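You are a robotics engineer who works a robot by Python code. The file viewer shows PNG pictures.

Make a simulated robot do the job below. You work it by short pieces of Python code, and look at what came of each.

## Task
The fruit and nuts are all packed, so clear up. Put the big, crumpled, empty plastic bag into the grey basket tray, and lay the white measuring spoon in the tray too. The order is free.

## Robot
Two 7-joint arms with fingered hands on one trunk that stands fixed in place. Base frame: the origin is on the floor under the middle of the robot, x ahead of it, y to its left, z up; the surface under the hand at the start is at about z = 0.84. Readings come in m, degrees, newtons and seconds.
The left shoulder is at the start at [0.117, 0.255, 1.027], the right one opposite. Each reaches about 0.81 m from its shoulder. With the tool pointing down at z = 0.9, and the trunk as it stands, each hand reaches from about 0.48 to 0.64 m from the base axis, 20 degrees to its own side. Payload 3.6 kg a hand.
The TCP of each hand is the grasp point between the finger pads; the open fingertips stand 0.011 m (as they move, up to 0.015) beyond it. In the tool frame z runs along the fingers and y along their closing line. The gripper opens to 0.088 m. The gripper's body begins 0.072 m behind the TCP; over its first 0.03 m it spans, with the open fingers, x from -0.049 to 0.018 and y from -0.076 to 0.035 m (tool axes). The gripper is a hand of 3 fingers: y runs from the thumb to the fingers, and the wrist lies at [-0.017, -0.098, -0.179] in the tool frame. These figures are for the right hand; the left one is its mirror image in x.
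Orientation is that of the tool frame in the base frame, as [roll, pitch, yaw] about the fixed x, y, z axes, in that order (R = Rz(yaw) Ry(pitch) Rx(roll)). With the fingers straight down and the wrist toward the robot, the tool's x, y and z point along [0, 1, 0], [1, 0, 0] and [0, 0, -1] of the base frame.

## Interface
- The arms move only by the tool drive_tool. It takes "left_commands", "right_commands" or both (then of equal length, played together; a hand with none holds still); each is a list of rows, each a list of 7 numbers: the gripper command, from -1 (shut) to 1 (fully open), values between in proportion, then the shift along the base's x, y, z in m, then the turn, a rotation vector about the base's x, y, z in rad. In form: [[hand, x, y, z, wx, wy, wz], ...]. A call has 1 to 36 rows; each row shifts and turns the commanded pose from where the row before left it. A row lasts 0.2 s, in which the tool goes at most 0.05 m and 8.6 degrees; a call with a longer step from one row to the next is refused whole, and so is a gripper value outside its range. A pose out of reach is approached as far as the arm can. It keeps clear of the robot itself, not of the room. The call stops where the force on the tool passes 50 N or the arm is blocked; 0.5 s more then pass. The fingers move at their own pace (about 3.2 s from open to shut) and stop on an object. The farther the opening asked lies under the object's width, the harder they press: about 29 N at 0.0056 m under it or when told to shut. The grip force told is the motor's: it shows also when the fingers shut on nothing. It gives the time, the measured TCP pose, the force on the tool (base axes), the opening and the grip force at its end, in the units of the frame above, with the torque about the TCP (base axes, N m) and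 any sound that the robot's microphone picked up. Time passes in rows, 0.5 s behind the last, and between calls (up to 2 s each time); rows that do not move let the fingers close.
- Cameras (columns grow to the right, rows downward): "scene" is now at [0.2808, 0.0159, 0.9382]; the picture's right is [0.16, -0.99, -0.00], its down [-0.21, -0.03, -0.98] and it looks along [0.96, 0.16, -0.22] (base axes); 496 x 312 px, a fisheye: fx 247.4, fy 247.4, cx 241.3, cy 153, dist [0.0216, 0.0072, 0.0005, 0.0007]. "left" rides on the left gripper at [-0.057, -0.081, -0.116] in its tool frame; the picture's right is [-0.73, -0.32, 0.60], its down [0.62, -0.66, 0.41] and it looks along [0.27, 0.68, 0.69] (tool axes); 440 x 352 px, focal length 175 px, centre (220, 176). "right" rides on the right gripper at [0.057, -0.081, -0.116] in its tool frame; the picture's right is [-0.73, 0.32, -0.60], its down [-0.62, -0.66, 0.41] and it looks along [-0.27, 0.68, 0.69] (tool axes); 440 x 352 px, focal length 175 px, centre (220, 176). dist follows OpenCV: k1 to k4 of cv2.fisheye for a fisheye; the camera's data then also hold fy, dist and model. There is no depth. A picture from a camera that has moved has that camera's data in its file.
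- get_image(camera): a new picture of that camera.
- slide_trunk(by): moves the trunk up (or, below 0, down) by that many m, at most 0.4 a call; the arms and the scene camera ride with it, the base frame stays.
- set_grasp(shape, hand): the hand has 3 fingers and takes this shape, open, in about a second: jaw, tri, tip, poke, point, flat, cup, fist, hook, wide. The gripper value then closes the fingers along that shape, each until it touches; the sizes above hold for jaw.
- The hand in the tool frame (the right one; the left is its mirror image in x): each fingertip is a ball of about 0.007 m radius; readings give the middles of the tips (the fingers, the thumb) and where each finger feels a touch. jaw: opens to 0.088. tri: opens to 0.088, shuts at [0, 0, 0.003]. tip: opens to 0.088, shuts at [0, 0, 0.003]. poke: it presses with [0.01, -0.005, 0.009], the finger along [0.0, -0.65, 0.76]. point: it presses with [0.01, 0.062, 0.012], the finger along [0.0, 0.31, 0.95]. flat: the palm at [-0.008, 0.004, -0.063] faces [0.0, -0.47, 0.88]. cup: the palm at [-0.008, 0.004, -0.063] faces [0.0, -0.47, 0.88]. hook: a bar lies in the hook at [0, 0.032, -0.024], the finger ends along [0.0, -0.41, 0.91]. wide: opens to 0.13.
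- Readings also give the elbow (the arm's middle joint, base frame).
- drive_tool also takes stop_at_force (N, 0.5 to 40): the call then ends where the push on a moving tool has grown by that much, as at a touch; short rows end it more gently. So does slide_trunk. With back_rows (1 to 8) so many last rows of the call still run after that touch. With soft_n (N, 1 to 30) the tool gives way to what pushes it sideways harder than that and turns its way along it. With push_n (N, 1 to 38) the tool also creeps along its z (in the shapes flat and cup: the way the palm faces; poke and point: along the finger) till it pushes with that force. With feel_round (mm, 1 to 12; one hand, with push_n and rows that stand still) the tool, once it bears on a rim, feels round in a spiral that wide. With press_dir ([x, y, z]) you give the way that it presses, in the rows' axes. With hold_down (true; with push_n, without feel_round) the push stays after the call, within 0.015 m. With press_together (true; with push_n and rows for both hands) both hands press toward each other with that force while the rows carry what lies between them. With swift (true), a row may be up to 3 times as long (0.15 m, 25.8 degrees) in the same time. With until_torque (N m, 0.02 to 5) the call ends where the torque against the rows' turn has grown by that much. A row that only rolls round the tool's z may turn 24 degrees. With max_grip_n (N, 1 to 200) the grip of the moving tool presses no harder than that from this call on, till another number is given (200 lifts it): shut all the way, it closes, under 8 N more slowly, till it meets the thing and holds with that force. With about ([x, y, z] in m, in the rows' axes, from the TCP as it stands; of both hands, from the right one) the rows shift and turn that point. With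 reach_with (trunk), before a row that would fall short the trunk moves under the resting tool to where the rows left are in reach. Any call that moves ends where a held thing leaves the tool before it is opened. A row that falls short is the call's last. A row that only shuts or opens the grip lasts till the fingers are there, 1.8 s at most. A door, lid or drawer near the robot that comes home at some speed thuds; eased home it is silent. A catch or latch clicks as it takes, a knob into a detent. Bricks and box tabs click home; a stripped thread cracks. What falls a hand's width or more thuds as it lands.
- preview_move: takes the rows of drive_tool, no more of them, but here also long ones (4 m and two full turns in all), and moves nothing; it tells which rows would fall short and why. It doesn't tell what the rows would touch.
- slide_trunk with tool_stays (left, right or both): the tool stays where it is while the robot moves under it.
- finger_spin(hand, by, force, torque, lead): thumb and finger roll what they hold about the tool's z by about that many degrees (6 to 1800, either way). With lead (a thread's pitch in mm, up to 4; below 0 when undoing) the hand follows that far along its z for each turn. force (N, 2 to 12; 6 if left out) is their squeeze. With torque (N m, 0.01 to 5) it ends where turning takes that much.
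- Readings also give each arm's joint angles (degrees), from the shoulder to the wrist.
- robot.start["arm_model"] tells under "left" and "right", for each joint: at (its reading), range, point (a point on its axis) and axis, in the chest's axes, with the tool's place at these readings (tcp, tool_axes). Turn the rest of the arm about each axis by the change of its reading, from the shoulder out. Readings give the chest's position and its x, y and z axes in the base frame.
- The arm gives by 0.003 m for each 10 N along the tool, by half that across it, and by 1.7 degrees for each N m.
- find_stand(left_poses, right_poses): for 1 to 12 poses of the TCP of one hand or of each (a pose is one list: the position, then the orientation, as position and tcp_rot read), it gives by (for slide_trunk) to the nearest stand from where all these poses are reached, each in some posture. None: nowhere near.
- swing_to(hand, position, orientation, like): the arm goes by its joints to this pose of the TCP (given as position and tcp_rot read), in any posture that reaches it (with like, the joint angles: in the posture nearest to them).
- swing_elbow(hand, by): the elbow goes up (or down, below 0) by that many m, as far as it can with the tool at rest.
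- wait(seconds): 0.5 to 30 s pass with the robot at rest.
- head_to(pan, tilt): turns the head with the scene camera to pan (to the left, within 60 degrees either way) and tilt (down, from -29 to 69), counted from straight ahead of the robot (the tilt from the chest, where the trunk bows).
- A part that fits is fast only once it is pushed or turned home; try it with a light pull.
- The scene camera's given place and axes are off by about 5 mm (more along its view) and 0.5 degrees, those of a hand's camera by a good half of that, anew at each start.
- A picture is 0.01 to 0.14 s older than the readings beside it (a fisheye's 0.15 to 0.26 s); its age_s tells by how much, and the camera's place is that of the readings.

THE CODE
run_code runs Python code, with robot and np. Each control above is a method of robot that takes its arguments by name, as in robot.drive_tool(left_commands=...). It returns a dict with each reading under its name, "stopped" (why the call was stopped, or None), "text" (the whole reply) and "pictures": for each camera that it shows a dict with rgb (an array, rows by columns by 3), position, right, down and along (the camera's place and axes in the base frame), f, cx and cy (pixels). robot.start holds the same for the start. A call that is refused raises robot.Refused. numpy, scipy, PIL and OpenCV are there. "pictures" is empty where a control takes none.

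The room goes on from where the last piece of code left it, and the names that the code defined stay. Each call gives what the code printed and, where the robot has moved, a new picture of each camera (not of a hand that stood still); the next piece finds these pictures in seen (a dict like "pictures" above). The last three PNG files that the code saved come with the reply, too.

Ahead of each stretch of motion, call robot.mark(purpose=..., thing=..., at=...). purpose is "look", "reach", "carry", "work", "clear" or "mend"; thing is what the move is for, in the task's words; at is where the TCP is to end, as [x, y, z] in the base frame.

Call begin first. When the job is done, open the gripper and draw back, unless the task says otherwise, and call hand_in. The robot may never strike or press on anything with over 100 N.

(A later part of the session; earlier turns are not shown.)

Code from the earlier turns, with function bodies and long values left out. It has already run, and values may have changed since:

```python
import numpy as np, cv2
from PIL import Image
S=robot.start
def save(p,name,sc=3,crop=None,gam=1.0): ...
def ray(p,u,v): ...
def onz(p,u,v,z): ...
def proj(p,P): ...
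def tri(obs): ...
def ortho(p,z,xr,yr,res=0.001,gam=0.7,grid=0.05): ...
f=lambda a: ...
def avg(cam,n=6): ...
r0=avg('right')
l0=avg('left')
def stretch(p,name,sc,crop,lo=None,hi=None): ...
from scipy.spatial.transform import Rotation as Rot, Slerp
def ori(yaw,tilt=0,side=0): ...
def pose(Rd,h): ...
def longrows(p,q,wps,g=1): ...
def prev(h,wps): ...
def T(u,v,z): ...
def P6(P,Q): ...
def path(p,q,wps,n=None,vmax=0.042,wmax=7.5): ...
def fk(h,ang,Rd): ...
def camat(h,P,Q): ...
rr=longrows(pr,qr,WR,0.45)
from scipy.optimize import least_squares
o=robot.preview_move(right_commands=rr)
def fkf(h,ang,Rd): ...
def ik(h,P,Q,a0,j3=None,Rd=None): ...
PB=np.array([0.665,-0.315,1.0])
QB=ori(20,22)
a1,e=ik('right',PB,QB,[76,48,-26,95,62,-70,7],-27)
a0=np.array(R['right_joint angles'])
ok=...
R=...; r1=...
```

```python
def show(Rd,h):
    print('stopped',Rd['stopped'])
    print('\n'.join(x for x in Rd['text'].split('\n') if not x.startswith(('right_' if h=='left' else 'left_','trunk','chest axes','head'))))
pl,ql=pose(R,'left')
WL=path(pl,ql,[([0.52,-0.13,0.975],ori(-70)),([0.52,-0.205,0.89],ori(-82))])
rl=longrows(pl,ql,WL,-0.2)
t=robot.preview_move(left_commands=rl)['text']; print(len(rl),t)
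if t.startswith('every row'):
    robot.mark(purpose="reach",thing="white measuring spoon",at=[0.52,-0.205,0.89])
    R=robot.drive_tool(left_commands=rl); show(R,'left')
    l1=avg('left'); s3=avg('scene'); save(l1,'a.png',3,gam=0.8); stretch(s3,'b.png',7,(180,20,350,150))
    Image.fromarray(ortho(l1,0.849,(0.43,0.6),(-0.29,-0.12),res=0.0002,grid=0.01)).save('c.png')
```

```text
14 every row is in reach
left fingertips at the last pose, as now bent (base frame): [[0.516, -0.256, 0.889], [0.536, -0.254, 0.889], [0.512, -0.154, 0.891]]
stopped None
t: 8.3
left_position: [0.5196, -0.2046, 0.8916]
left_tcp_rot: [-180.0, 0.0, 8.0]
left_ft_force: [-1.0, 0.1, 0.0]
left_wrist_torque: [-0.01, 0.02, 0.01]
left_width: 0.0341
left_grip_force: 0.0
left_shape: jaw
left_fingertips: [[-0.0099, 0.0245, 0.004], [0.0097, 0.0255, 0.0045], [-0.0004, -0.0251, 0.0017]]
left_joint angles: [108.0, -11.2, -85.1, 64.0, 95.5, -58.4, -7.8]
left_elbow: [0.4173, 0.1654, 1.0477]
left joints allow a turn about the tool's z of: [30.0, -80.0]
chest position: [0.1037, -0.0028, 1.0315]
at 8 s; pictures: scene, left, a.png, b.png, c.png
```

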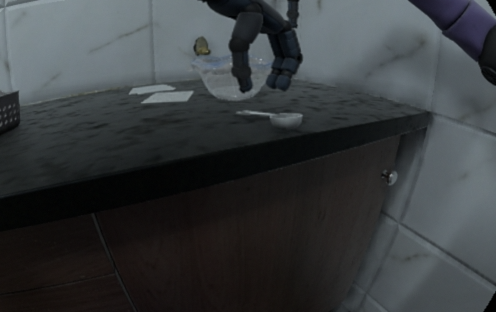

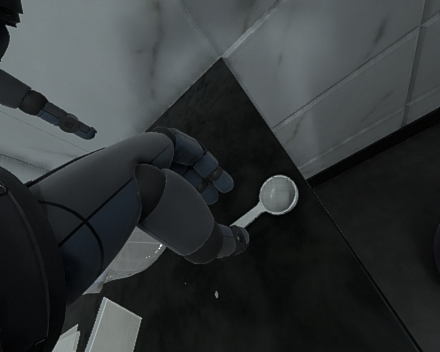

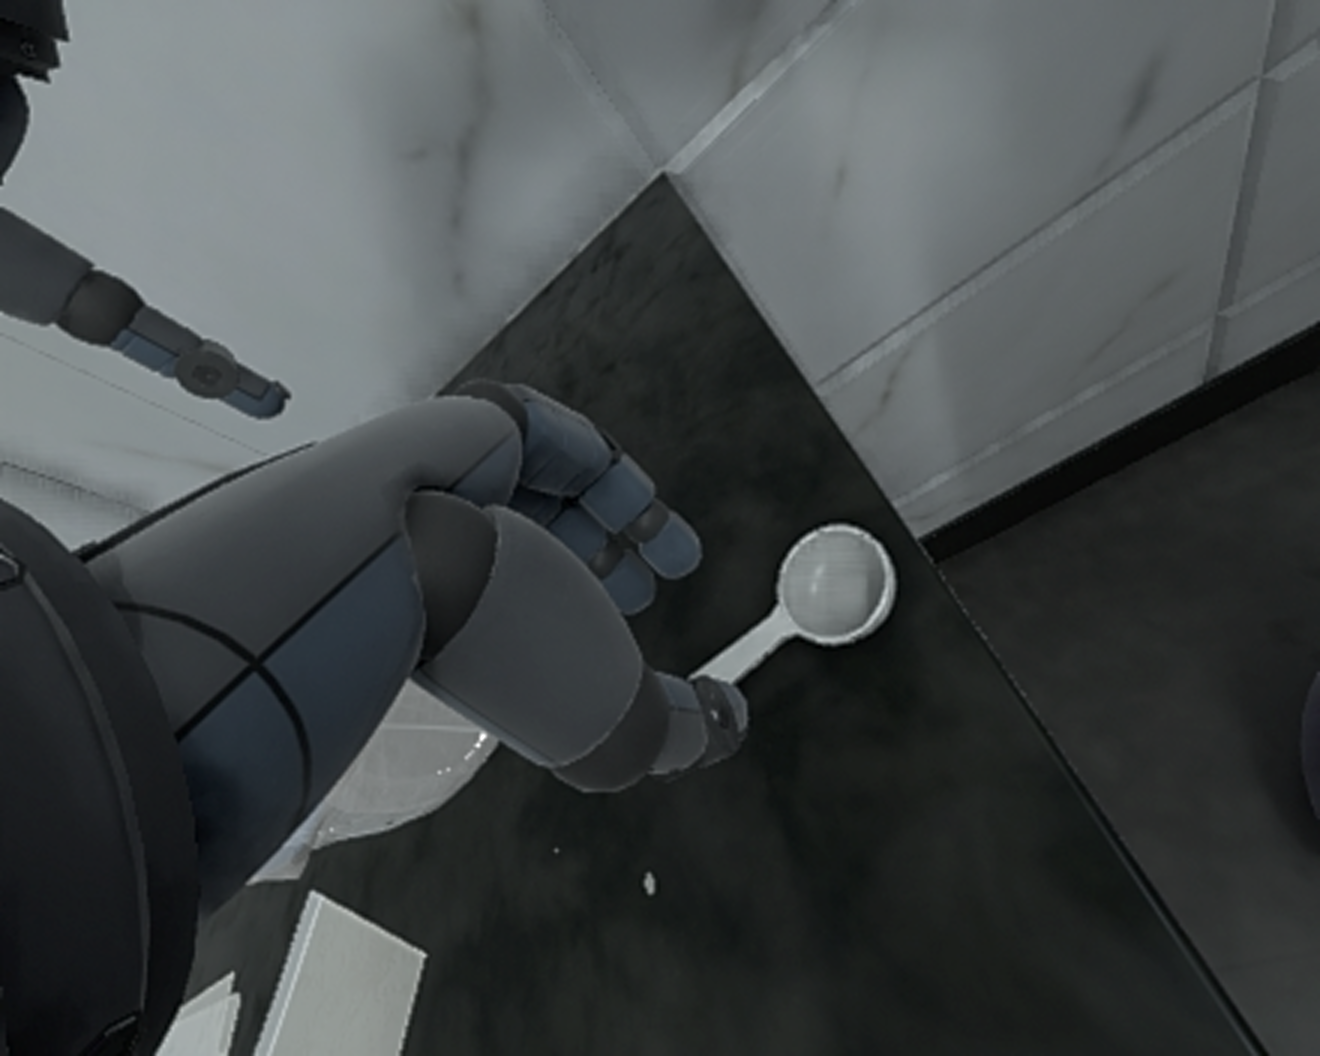

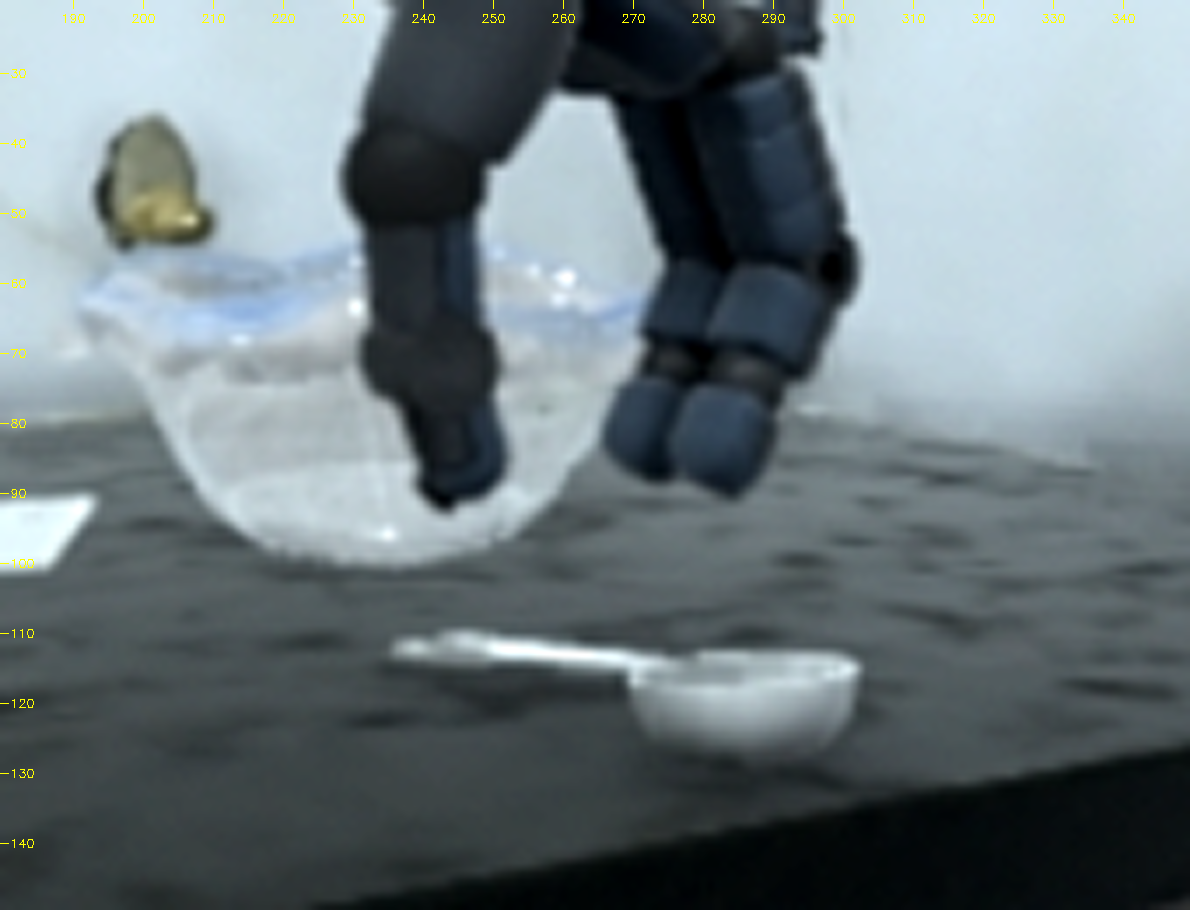

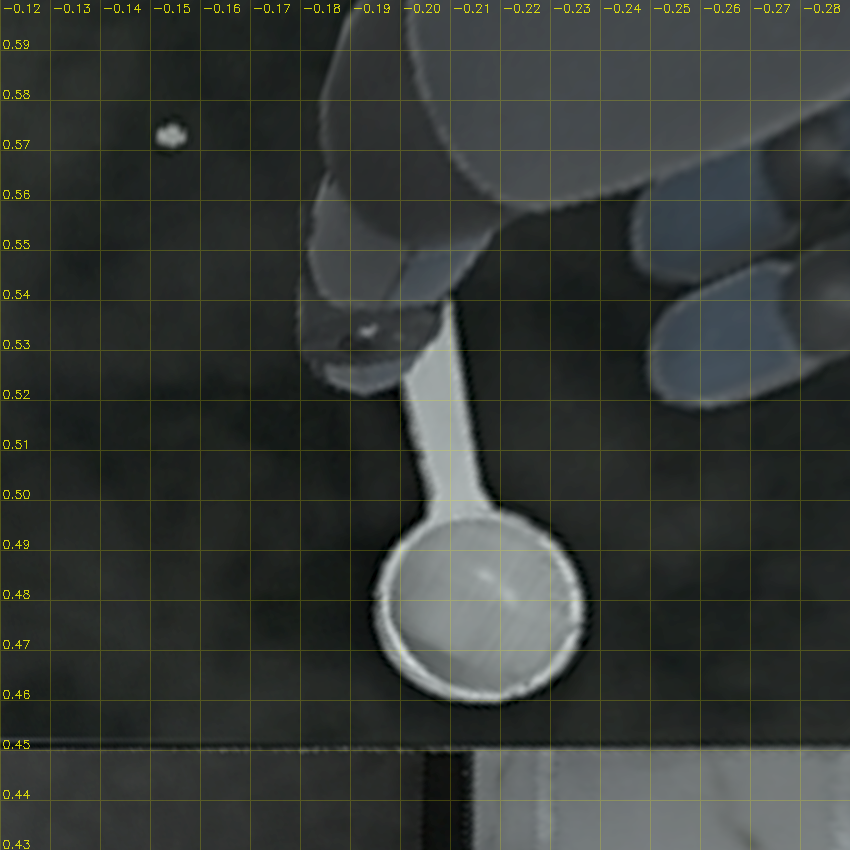

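```python
pl,ql=pose(R,'left')
print(proj(s3,pl+ql.apply(R['left_fingertips'])))
print('bowl',tri([(l1,f(836),f(584)),(s3,285.7,114.7)]),'neck',tri([(l1,f(783),f(624)),(s3,271.5,114)]))
PS=np.array([0.518,-0.2072,0.8522]); QS=ori(-81)
cmdL=(np.array([0.52,-0.205,0.89]),ori(-82))
rl=longrows(*cmdL,path(*cmdL,[(PS,QS)],n=5),-0.2)
robot.mark(purpose="reach",thing="white measuring spoon",at=list(map(float,PS)))
R=robot.drive_tool(left_commands=rl,stop_at_force=3.5); show(R,'left')
l2=avg('left'); s4=avg('scene'); stretch(l2,'a.png',7,(170,120,330,270)); stretch(s4,'b.png',10,(210,60,330,150));
```

```text
[[281.29749749  80.4537946 ]
 [270.98810367  79.18763344]
 [243.79021345  79.86778852]]
bowl (array([ 0.477 , -0.211 ,  0.8549]), [array([0.1, 0.2]), array([ 0.2, -0.1])]) neck (array([ 0.4993, -0.2087,  0.8509]), [array([0., 1.]), array([ 0.8, -0.2])])
stopped None
t: 10.3
left_position: [0.5158, -0.2058, 0.854]
left_tcp_rot: [179.9, -0.3, 9.0]
left_ft_force: [0.3, 0.1, 0.3]
left_wrist_torque: [0.04, 0.01, -0.03]
left_width: 0.0341
left_grip_force: 0.0
left_shape: jaw
left_fingertips: [[-0.0099, 0.0245, 0.004], [0.0097, 0.0255, 0.0045], [-0.0004, -0.0251, 0.0017]]
left_joint angles: [104.5, -10.4, -87.8, 66.7, 91.3, -54.8, -4.6]
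left_elbow: [0.4211, 0.1679, 1.0247]
left joints allow a turn about the tool's z of: [30.0, -80.0]
chest position: [0.1037, -0.0028, 1.0315]
at 10 s; pictures: scene, left, a.png, b.png
```

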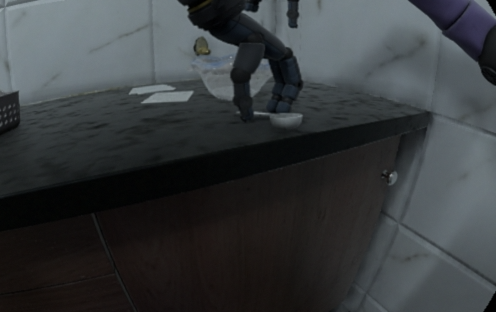

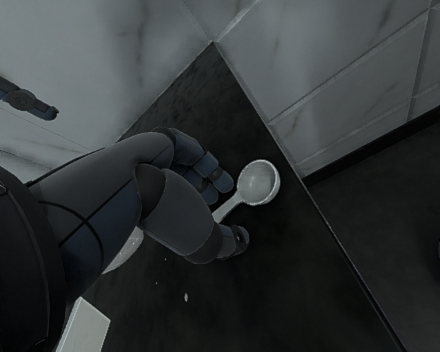

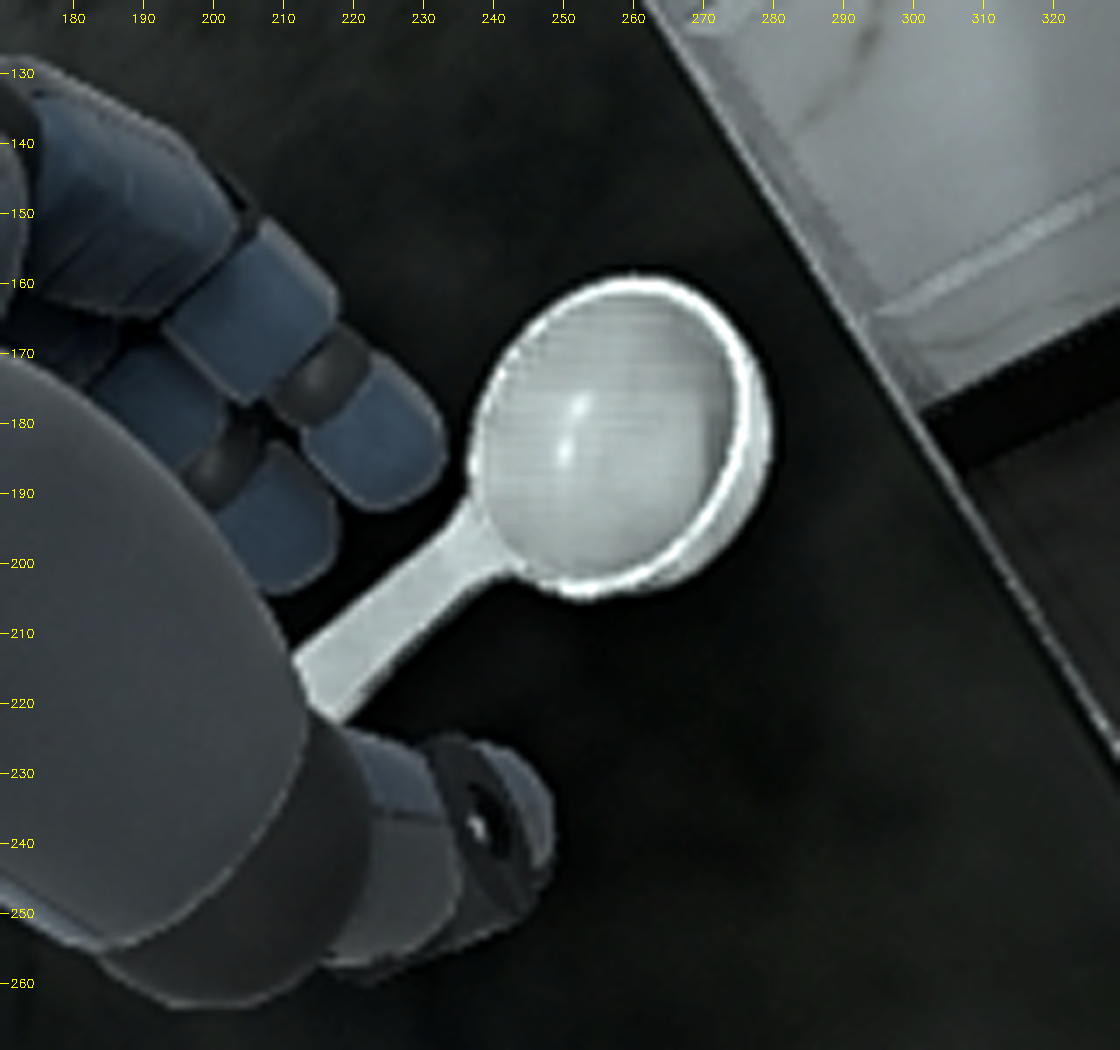

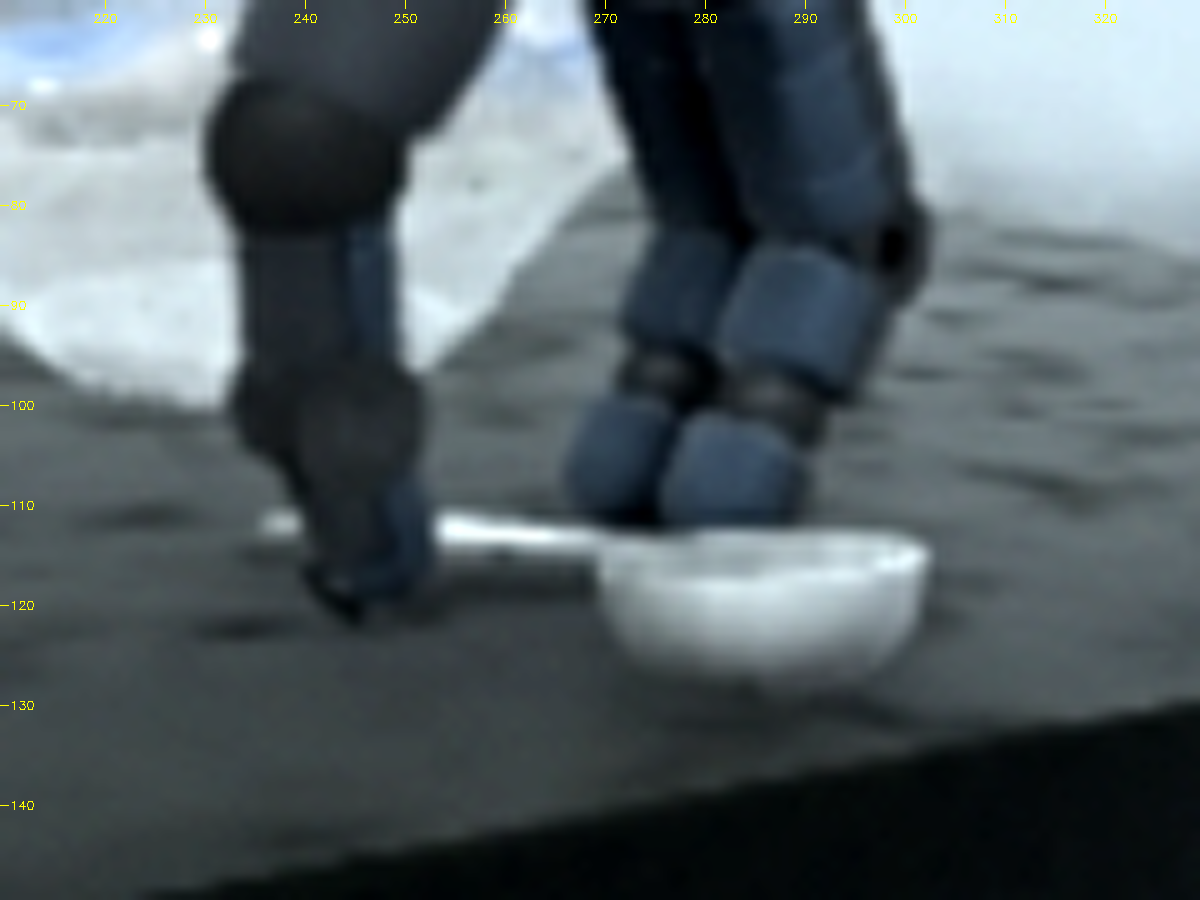

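```python
robot.mark(purpose="reach",thing="white measuring spoon",at=[0.5175,-0.207,0.8517])
R=robot.drive_tool(left_commands=[[-0.2,0.0015,-0.001,-0.0023,0,0,0]],stop_at_force=3.5); print(R['stopped'],R['left_position'],R['left_ft_force'])
R=robot.drive_tool(left_commands=[[-1,0,0,0,0,0,0]]*2,max_grip_n=10); show(R,'left')
l3=avg('left'); s5=avg('scene'); stretch(l3,'a.png',7,(170,120,330,270)); stretch(s5,'b.png',10,(210,60,330,150));
```

```text
None [0.5185, -0.2071, 0.852] [0.5, -0.1, 0.3]
stopped None
t: 12.8
left_position: [0.5186, -0.2069, 0.852]
left_tcp_rot: [179.9, -0.3, 9.0]
left_ft_force: [0.2, -0.4, 0.3]
left_mean force: [0.18, -0.07, 0.58]
left_wrist_torque: [0.0, -0.04, -0.01]
left_width: 0.0082
left_grip_force: 10.6
left_shape: jaw
left_fingertips: [[-0.01, 0.0083, 0.0029], [0.0105, 0.0092, 0.0025], [-0.0001, -0.0138, 0.0017]]
left_touch: [[-0.0101, 0.0039, 0.0033], [0.0103, 0.0038, 0.0033], [0.0003, -0.0073, 0.002]]
left_joint angles: [104.1, -10.9, -87.8, 65.6, 91.3, -54.7, -5.4]
left_elbow: [0.4177, 0.1655, 1.0268]
left joints allow a turn about the tool's z of: [30.0, -70.0]
chest position: [0.1037, -0.0028, 1.0315]
at 13 s; pictures: scene, left, a.png, b.png
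```

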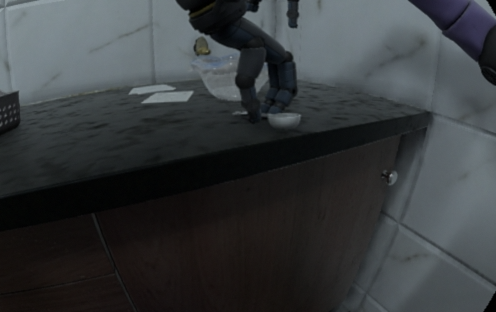

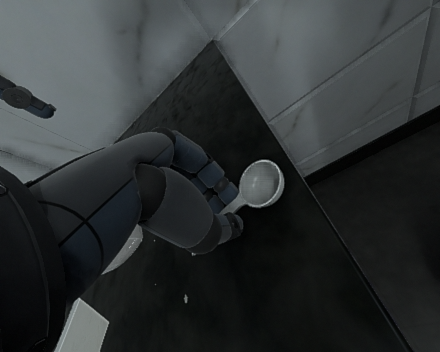

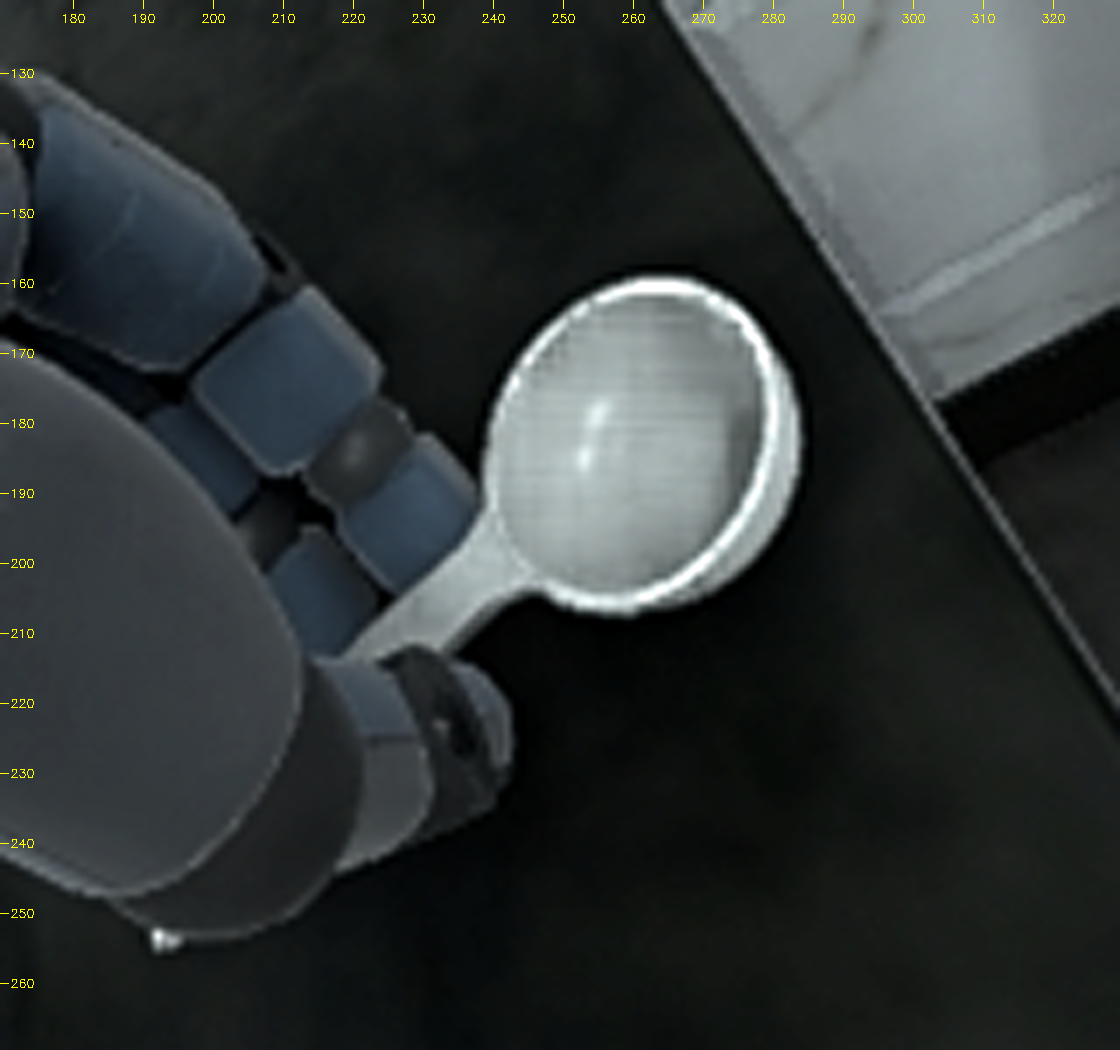

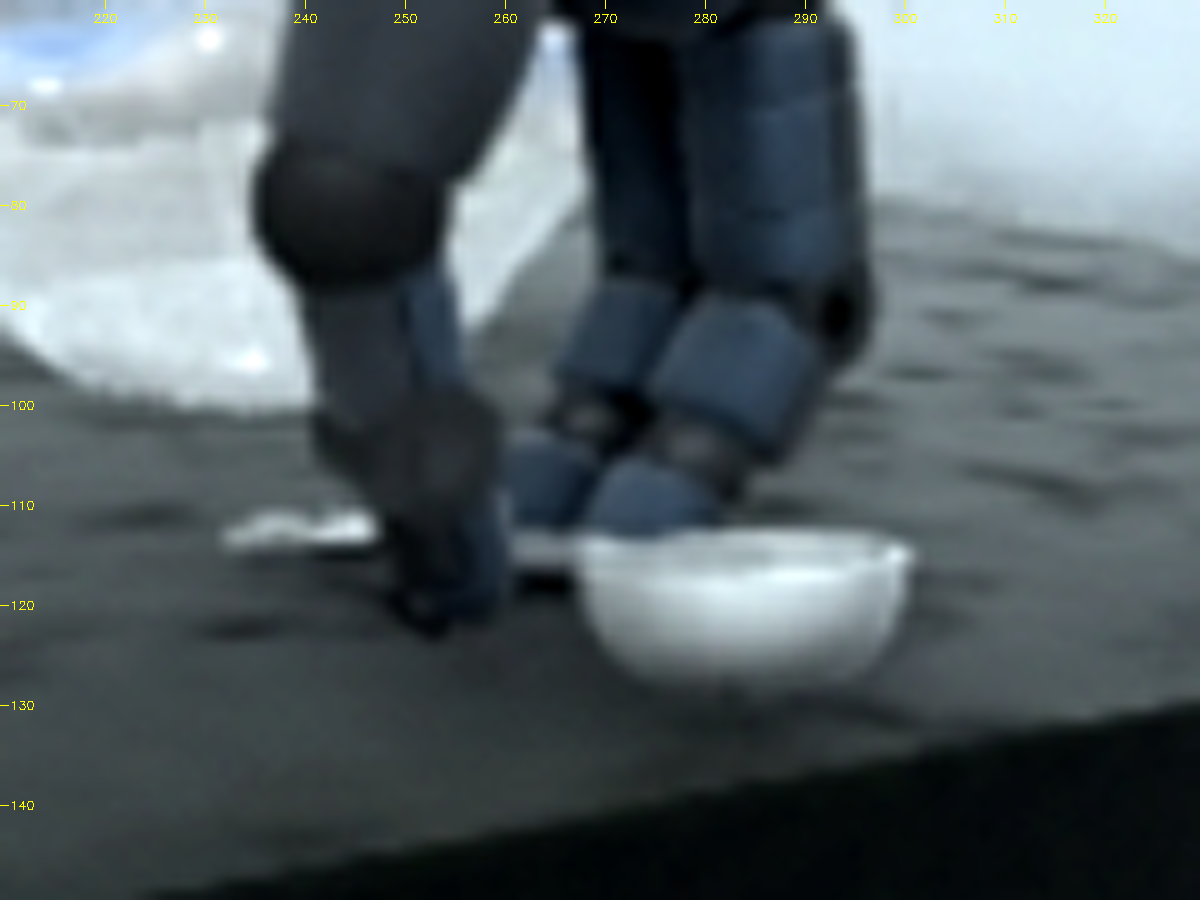

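```python
pl,ql=pose(R,'left')
PT=T(-0.072,-0.072,0.925); QT=ori(-124)
WL=path(pl,ql,[([0.522,-0.202,0.89],ori(-81)),([0.535,-0.09,0.945],ori(-88)),([0.553,0.20,0.955],ori(-118)),(PT,QT)],vmax=0.034)
rl=longrows(pl,ql,WL,-1)
t=robot.preview_move(left_commands=rl)['text']; print(len(rl),t)
if t.startswith('every row'):
    robot.mark(purpose="carry",thing="white measuring spoon",at=list(map(float,PT)))
    R=robot.drive_tool(left_commands=rl); show(R,'left')
    l4=avg('left'); save(l4,'a.png',3,gam=0.8)
    Image.fromarray(np.hstack([ortho(l4,0.843,(0.42,0.72),(0.15,0.45),res=0.0005),ortho(l4,0.9,(0.42,0.72),(0.15,0.45),res=0.0005)])).save('b.png')
```

```text
20 every row is in reach
left fingertips at the last pose, as now bent (base frame): [[0.548, 0.293, 0.922], [0.565, 0.282, 0.922], [0.569, 0.307, 0.923]]
stopped None
t: 17.8
left_position: [0.5601, 0.2946, 0.9233]
left_tcp_rot: [179.9, 0.5, -33.8]
left_ft_force: [0.9, 0.7, 0.0]
left_wrist_torque: [-0.01, 0.01, -0.04]
left_width: 0.008
left_grip_force: 10.3
left_shape: jaw
left_fingertips: [[-0.01, 0.0083, 0.0029], [0.0105, 0.0092, 0.0025], [-0.0001, -0.0138, 0.0017]]
left_touch: [[-0.0085, 0.0038, 0.0023], [0.0099, 0.0043, 0.0027], [-0.0011, -0.0092, 0.0024]]
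left_joint angles: [104.0, 44.6, -72.9, 69.7, 122.2, -108.1, -88.1]
left_elbow: [0.3587, 0.4525, 1.0339]
left joints allow a turn about the tool's z of: [80.0, -270.0]
chest position: [0.1018, -0.0005, 1.03]
at 18 s; pictures: scene, left, a.png, b.png
```

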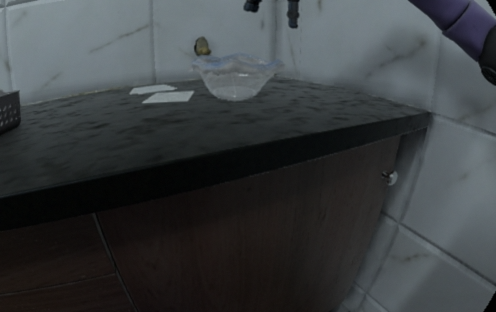

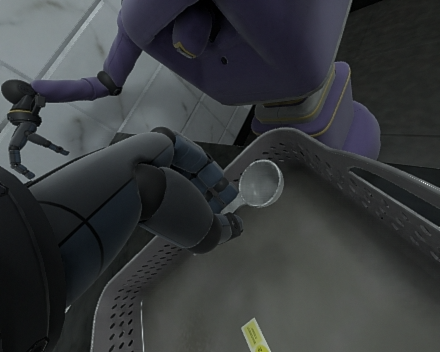

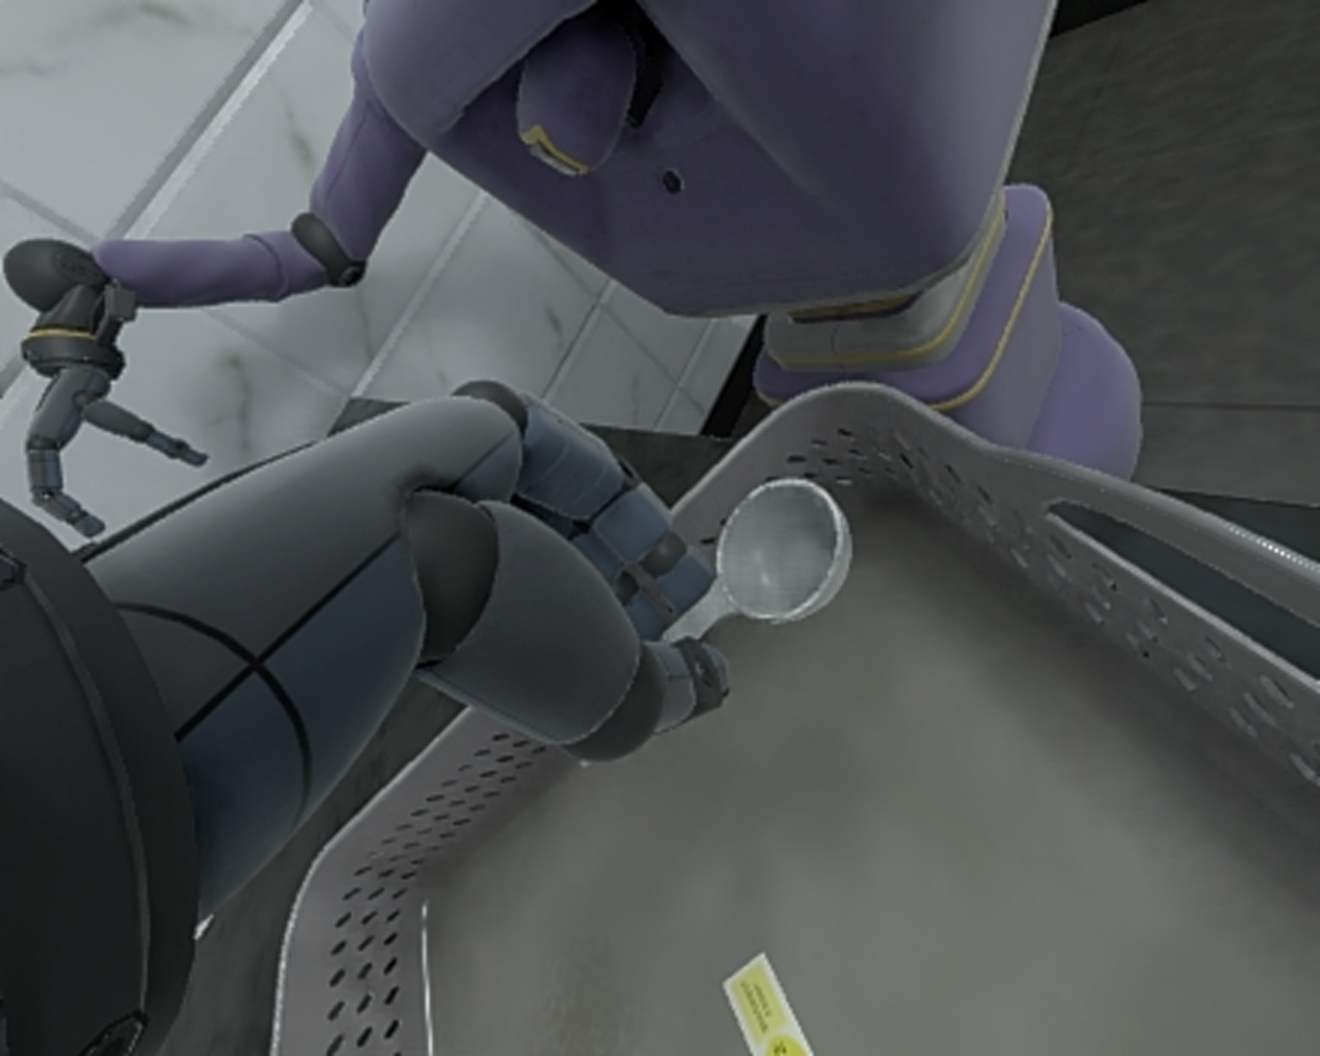

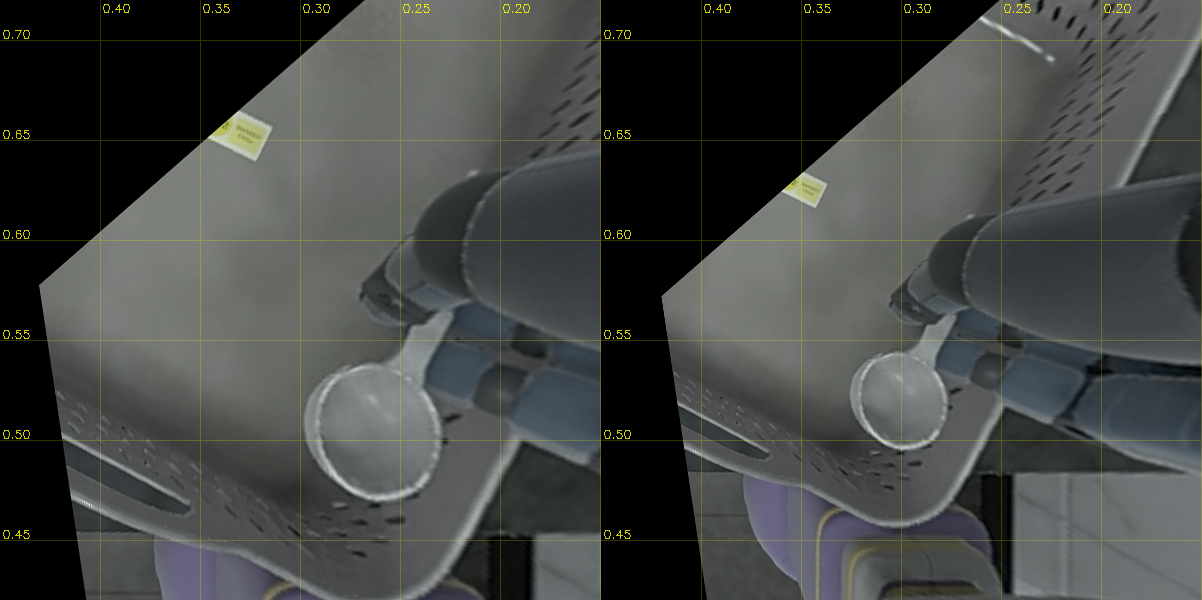

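```python
pl,ql=pose(R,'left')
PE=T(-0.074,-0.066,0.8552)
robot.mark(purpose="carry",thing="white measuring spoon",at=list(map(float,PE)))
rl=longrows(pl,ql,path(pl,ql,[(T(-0.074,-0.066,0.895),ql),(PE,ql)],n=7),-1)
R=robot.drive_tool(left_commands=rl,stop_at_force=3); show(R,'left')
l5=avg('left'); save(l5,'a.png',3,gam=0.8)
```

```text
stopped None
t: 21.1
left_position: [0.5644, 0.3029, 0.8589]
left_tcp_rot: [179.8, 0.3, -33.8]
left_ft_force: [0.5, 0.4, -0.2]
left_wrist_torque: [0.0, 0.02, 0.01]
left_width: 0.008
left_grip_force: 9.9
left_shape: jaw
left_fingertips: [[-0.01, 0.0083, 0.0029], [0.0105, 0.0092, 0.0025], [-0.0001, -0.0138, 0.0017]]
left_touch: [[-0.0089, 0.0041, 0.0022], [0.0107, 0.0042, 0.0023], [0.0005, -0.0094, 0.002]]
left_joint angles: [96.7, 45.6, -73.1, 69.8, 118.2, -103.6, -93.7]
left_elbow: [0.3543, 0.4566, 1.0012]
left joints allow a turn about the tool's z of: [80.0, -250.0]
chest position: [0.1018, -0.0004, 1.03]
at 21 s; pictures: scene, left, a.png
```

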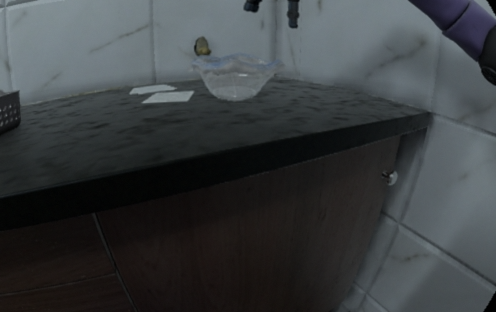

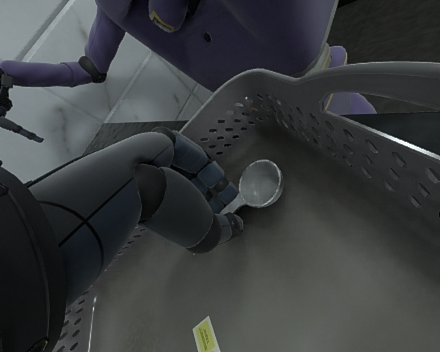

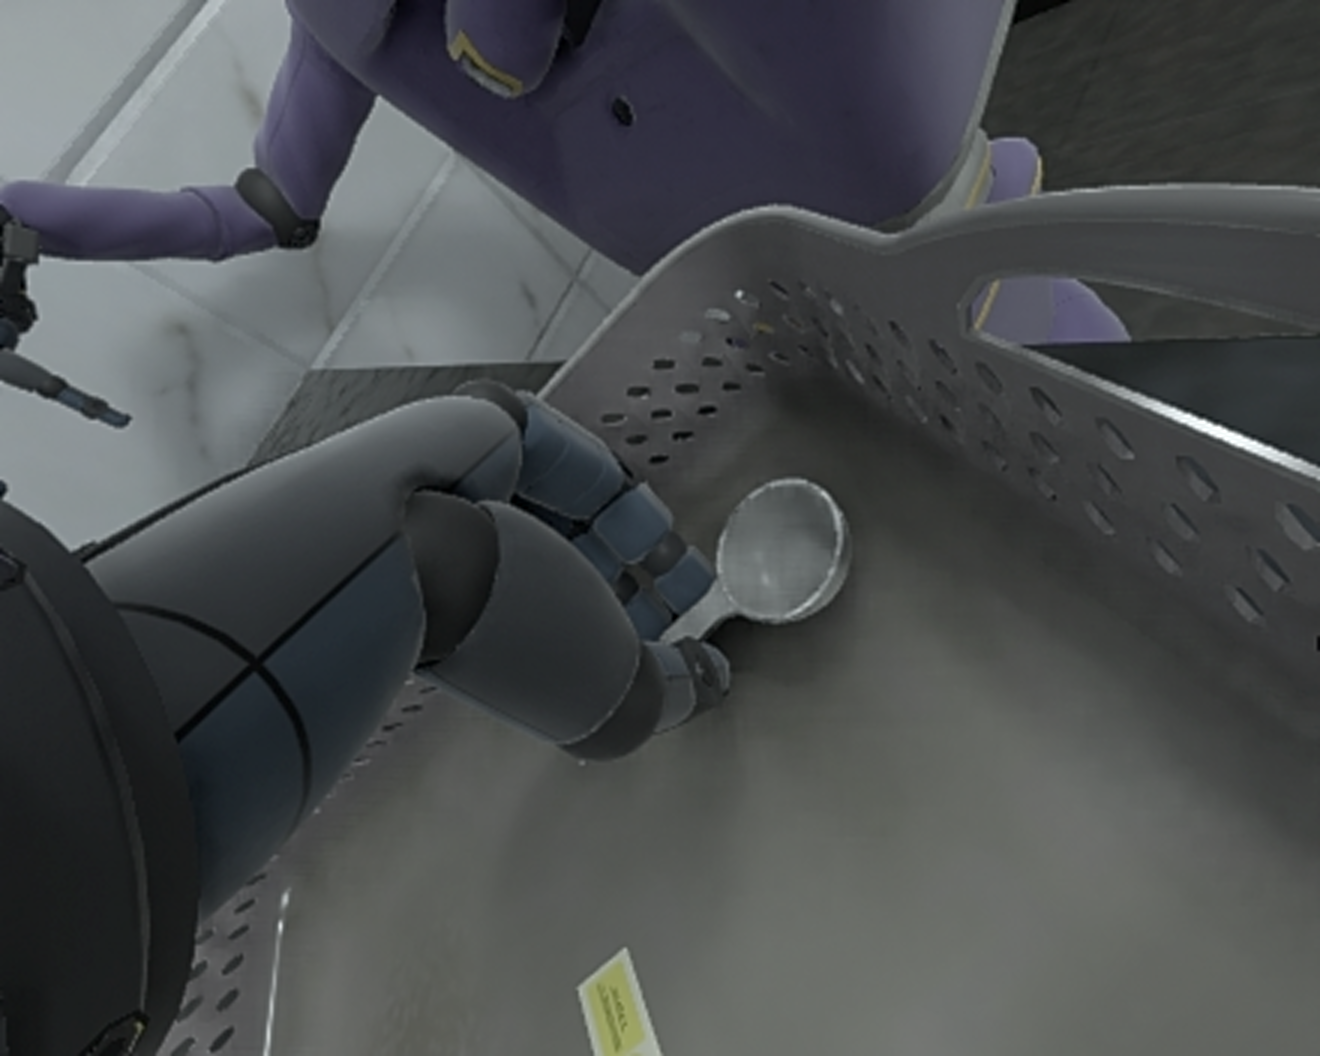

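```python
print(tri([(l4,f(764),f(954)),(l5,f(625),f(948))]),tri([(l4,f(724),f(981)),(l5,f(577),f(988))]))
rim=np.array([T(u,v,0.9) for u,v in [(-.165,-.13),(.165,-.13),(.165,.13),(-.165,.13)]])
ims=[]
pl,ql=pose(R,'left')
for P,Q in [([0.56,0.53,1.09],ori(-20,10)),([0.60,0.53,1.08],ori(-40,10)),([0.56,0.54,1.08],ori(0,10))]:
    im=l5['rgb'].copy(); cv2.polylines(im,[proj(camat('left',P,Q),rim).astype(np.int32)],True,(255,0,0),1); ims.append(im)
    print(robot.preview_move(left_commands=longrows(pl,ql,[(pl+[0,0,0.09],ql),(P,Q)],-0.4))['text'])
Image.fromarray(np.hstack(ims)).save('a.png')
print(onz(l0,f(400),f(820),0.855),onz(l0,f(240),f(970),0.89))
```

```text
(array([0.6374, 0.3249, 0.8488]), [array([-0. , -0.2]), array([0. , 0.3])]) (array([0.653 , 0.3168, 0.8488]), [array([0.1, 0.4]), array([ 0.1, -0.5])])
every row is in reach
left fingertips at the last pose, as now bent (base frame): [[0.565, 0.517, 1.086], [0.572, 0.536, 1.086], [0.547, 0.534, 1.083]]
every row is in reach
left fingertips at the last pose, as now bent (base frame): [[0.6, 0.516, 1.076], [0.613, 0.531, 1.076], [0.589, 0.538, 1.073]]
every row is in reach
left fingertips at the last pose, as now bent (base frame): [[0.569, 0.53, 1.076], [0.569, 0.55, 1.076], [0.546, 0.54, 1.073]]
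[0.76642048 0.85108351 0.855     ] [0.70899785 1.15516619 0.89      ]
at 21 s; pictures: scene, a.png
```

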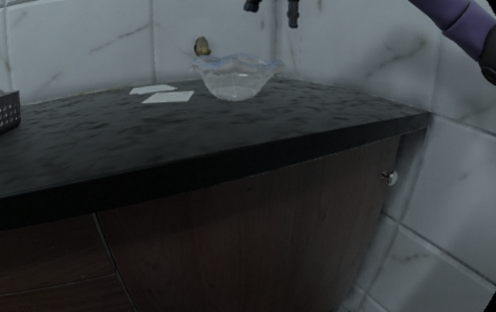

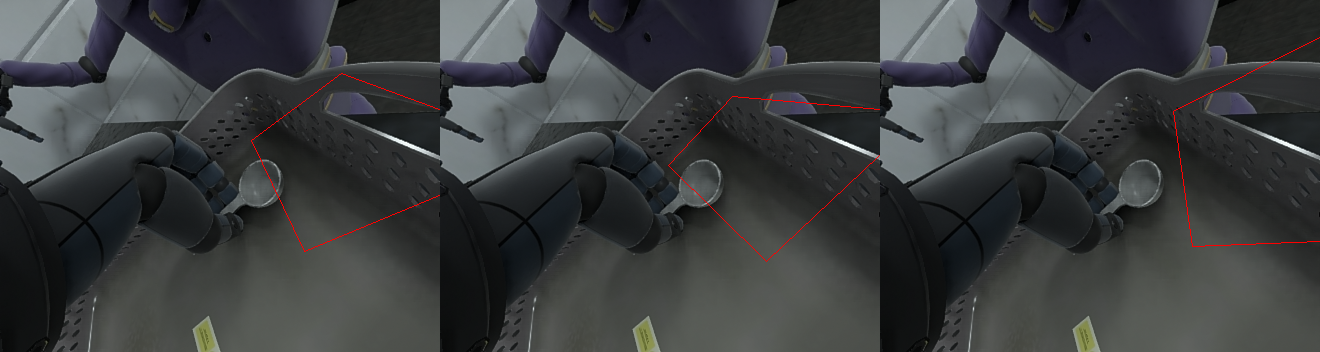

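```python
robot.mark(purpose="carry",thing="white measuring spoon",at=list(map(float,PE)))
R=robot.drive_tool(left_commands=[[-1,0,0,-0.0013,0,0,0]]*3,stop_at_force=2.5); print(R['stopped'],R['left_position'],R['left_ft_force'],R['left_width'])
PO=np.array([0.58,0.53,1.09]); QO=ori(-55,5)
robot.mark(purpose="clear",thing="white measuring spoon",at=list(map(float,PO)))
R=robot.drive_tool(left_commands=[[-0.38,0,0,0,0,0,0]]); show(R,'left')
l6=R['pictures']['left']; save(l6,'a.png',2,gam=0.8)
if R['left_width']>0.02:
    pl,ql=pose(R,'left')
    WL=path(pl,ql,[(pl+[0,0,0.035],ql),(pl+[0,0.015,0.10],ori(-120)),(PO,QO)],vmax=0.038)
    rl=longrows(pl,ql,WL,-0.38)
    for row,w in zip(rl,WL):
        if w[0][2]>0.97: row[0]=1.0
    t=robot.preview_move(left_commands=rl)['text']; print(len(rl),t)
    if t.startswith('every row'):
        R=robot.drive_tool(left_commands=rl); show(R,'left')
        l7=avg('left'); save(l7,'b.png',3,gam=0.8)
        Image.fromarray(np.hstack([ortho(l7,0.846,(0.42,0.9),(0.1,0.55),res=0.0007),ortho(l7,0.9,(0.42,0.9),(0.1,0.55),res=0.0007)])).save('c.png')
```

```text
None [0.5639, 0.3025, 0.8539] [-1.1, 0.3, 2.7] 0.008
stopped None
t: 23.9
left_position: [0.5639, 0.3025, 0.8538]
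left_tcp_rot: [179.9, 0.3, -34.0]
left_ft_force: [-0.5, 0.4, 2.1]
left_mean force: [-0.09, -0.1, 2.19]
left_wrist_torque: [0.03, 0.01, 0.01]
left_width: 0.0258
left_grip_force: 0.1
left_shape: jaw
left_fingertips: [[-0.0107, 0.0197, 0.0034], [0.0096, 0.0209, 0.0029], [0.0, -0.0194, 0.0023]]
left_touch: [-, [0.0133, 0.0209, 0.0115], [-0.0036, -0.0226, 0.0116]]
left_joint angles: [96.2, 45.5, -73.1, 69.6, 117.9, -103.3, -94.1]
left_elbow: [0.3552, 0.457, 0.9996]
left joints allow a turn about the tool's z of: [80.0, -250.0]
chest position: [0.1015, -0.0006, 1.0301]
Traceback (most recent call last):
  File "code17", line 7, in <module>
    l6=R['pictures']['left']; save(l6,'a.png',2,gam=0.8)
       ~~~~~~~~~~~~~^^^^^^^^
KeyError: 'left'
at 24 s; pictures: scene, left
```

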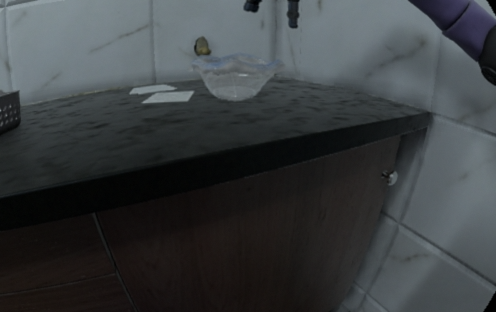

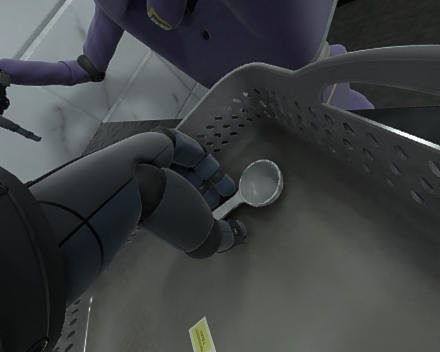

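```python
pl,ql=pose(R,'left')
WL=path(pl,ql,[(pl+[0,0,0.035],ql),(pl+[0,0.015,0.10],ori(-120)),(PO,QO)],vmax=0.038)
rl=longrows(pl,ql,WL,-0.38)
for row,w in zip(rl,WL):
    if w[0][2]>0.97: row[0]=1.0
t=robot.preview_move(left_commands=rl)['text']; print(len(rl),t)
if t.startswith('every row'):
    robot.mark(purpose="clear",thing="white measuring spoon",at=list(map(float,PO)))
    R=robot.drive_tool(left_commands=rl); show(R,'left')
    l7=avg('left'); save(l7,'b.png',3,gam=0.8)
    Image.fromarray(np.hstack([ortho(l7,0.846,(0.42,0.9),(0.1,0.55),res=0.0007),ortho(l7,0.9,(0.42,0.9),(0.1,0.55),res=0.0007)])).save('c.png')
```

```text
14 every row is in reach
left fingertips at the last pose, as now bent (base frame): [[0.584, 0.508, 1.088], [0.6, 0.519, 1.088], [0.569, 0.546, 1.085]]
stopped None
t: 27.5
left_position: [0.5795, 0.5318, 1.0898]
left_tcp_rot: [175.2, 0.0, 34.9]
left_ft_force: [0.4, 0.5, 0.4]
left_wrist_torque: [0.03, -0.02, 0.01]
left_width: 0.0881
left_grip_force: 0.0
left_shape: jaw
left_fingertips: [[-0.0093, 0.0517, 0.0043], [0.0102, 0.052, 0.0038], [0.0006, -0.0518, 0.001]]
left_joint angles: [132.2, 46.3, -74.8, 16.1, 105.2, -109.9, -71.1]
left_elbow: [0.3224, 0.4599, 1.1455]
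left joints allow a turn about the tool's z of: [0.0, -180.0]
chest position: [0.1014, 0.0, 1.0304]
at 28 s; pictures: scene, left, b.png, c.png
```

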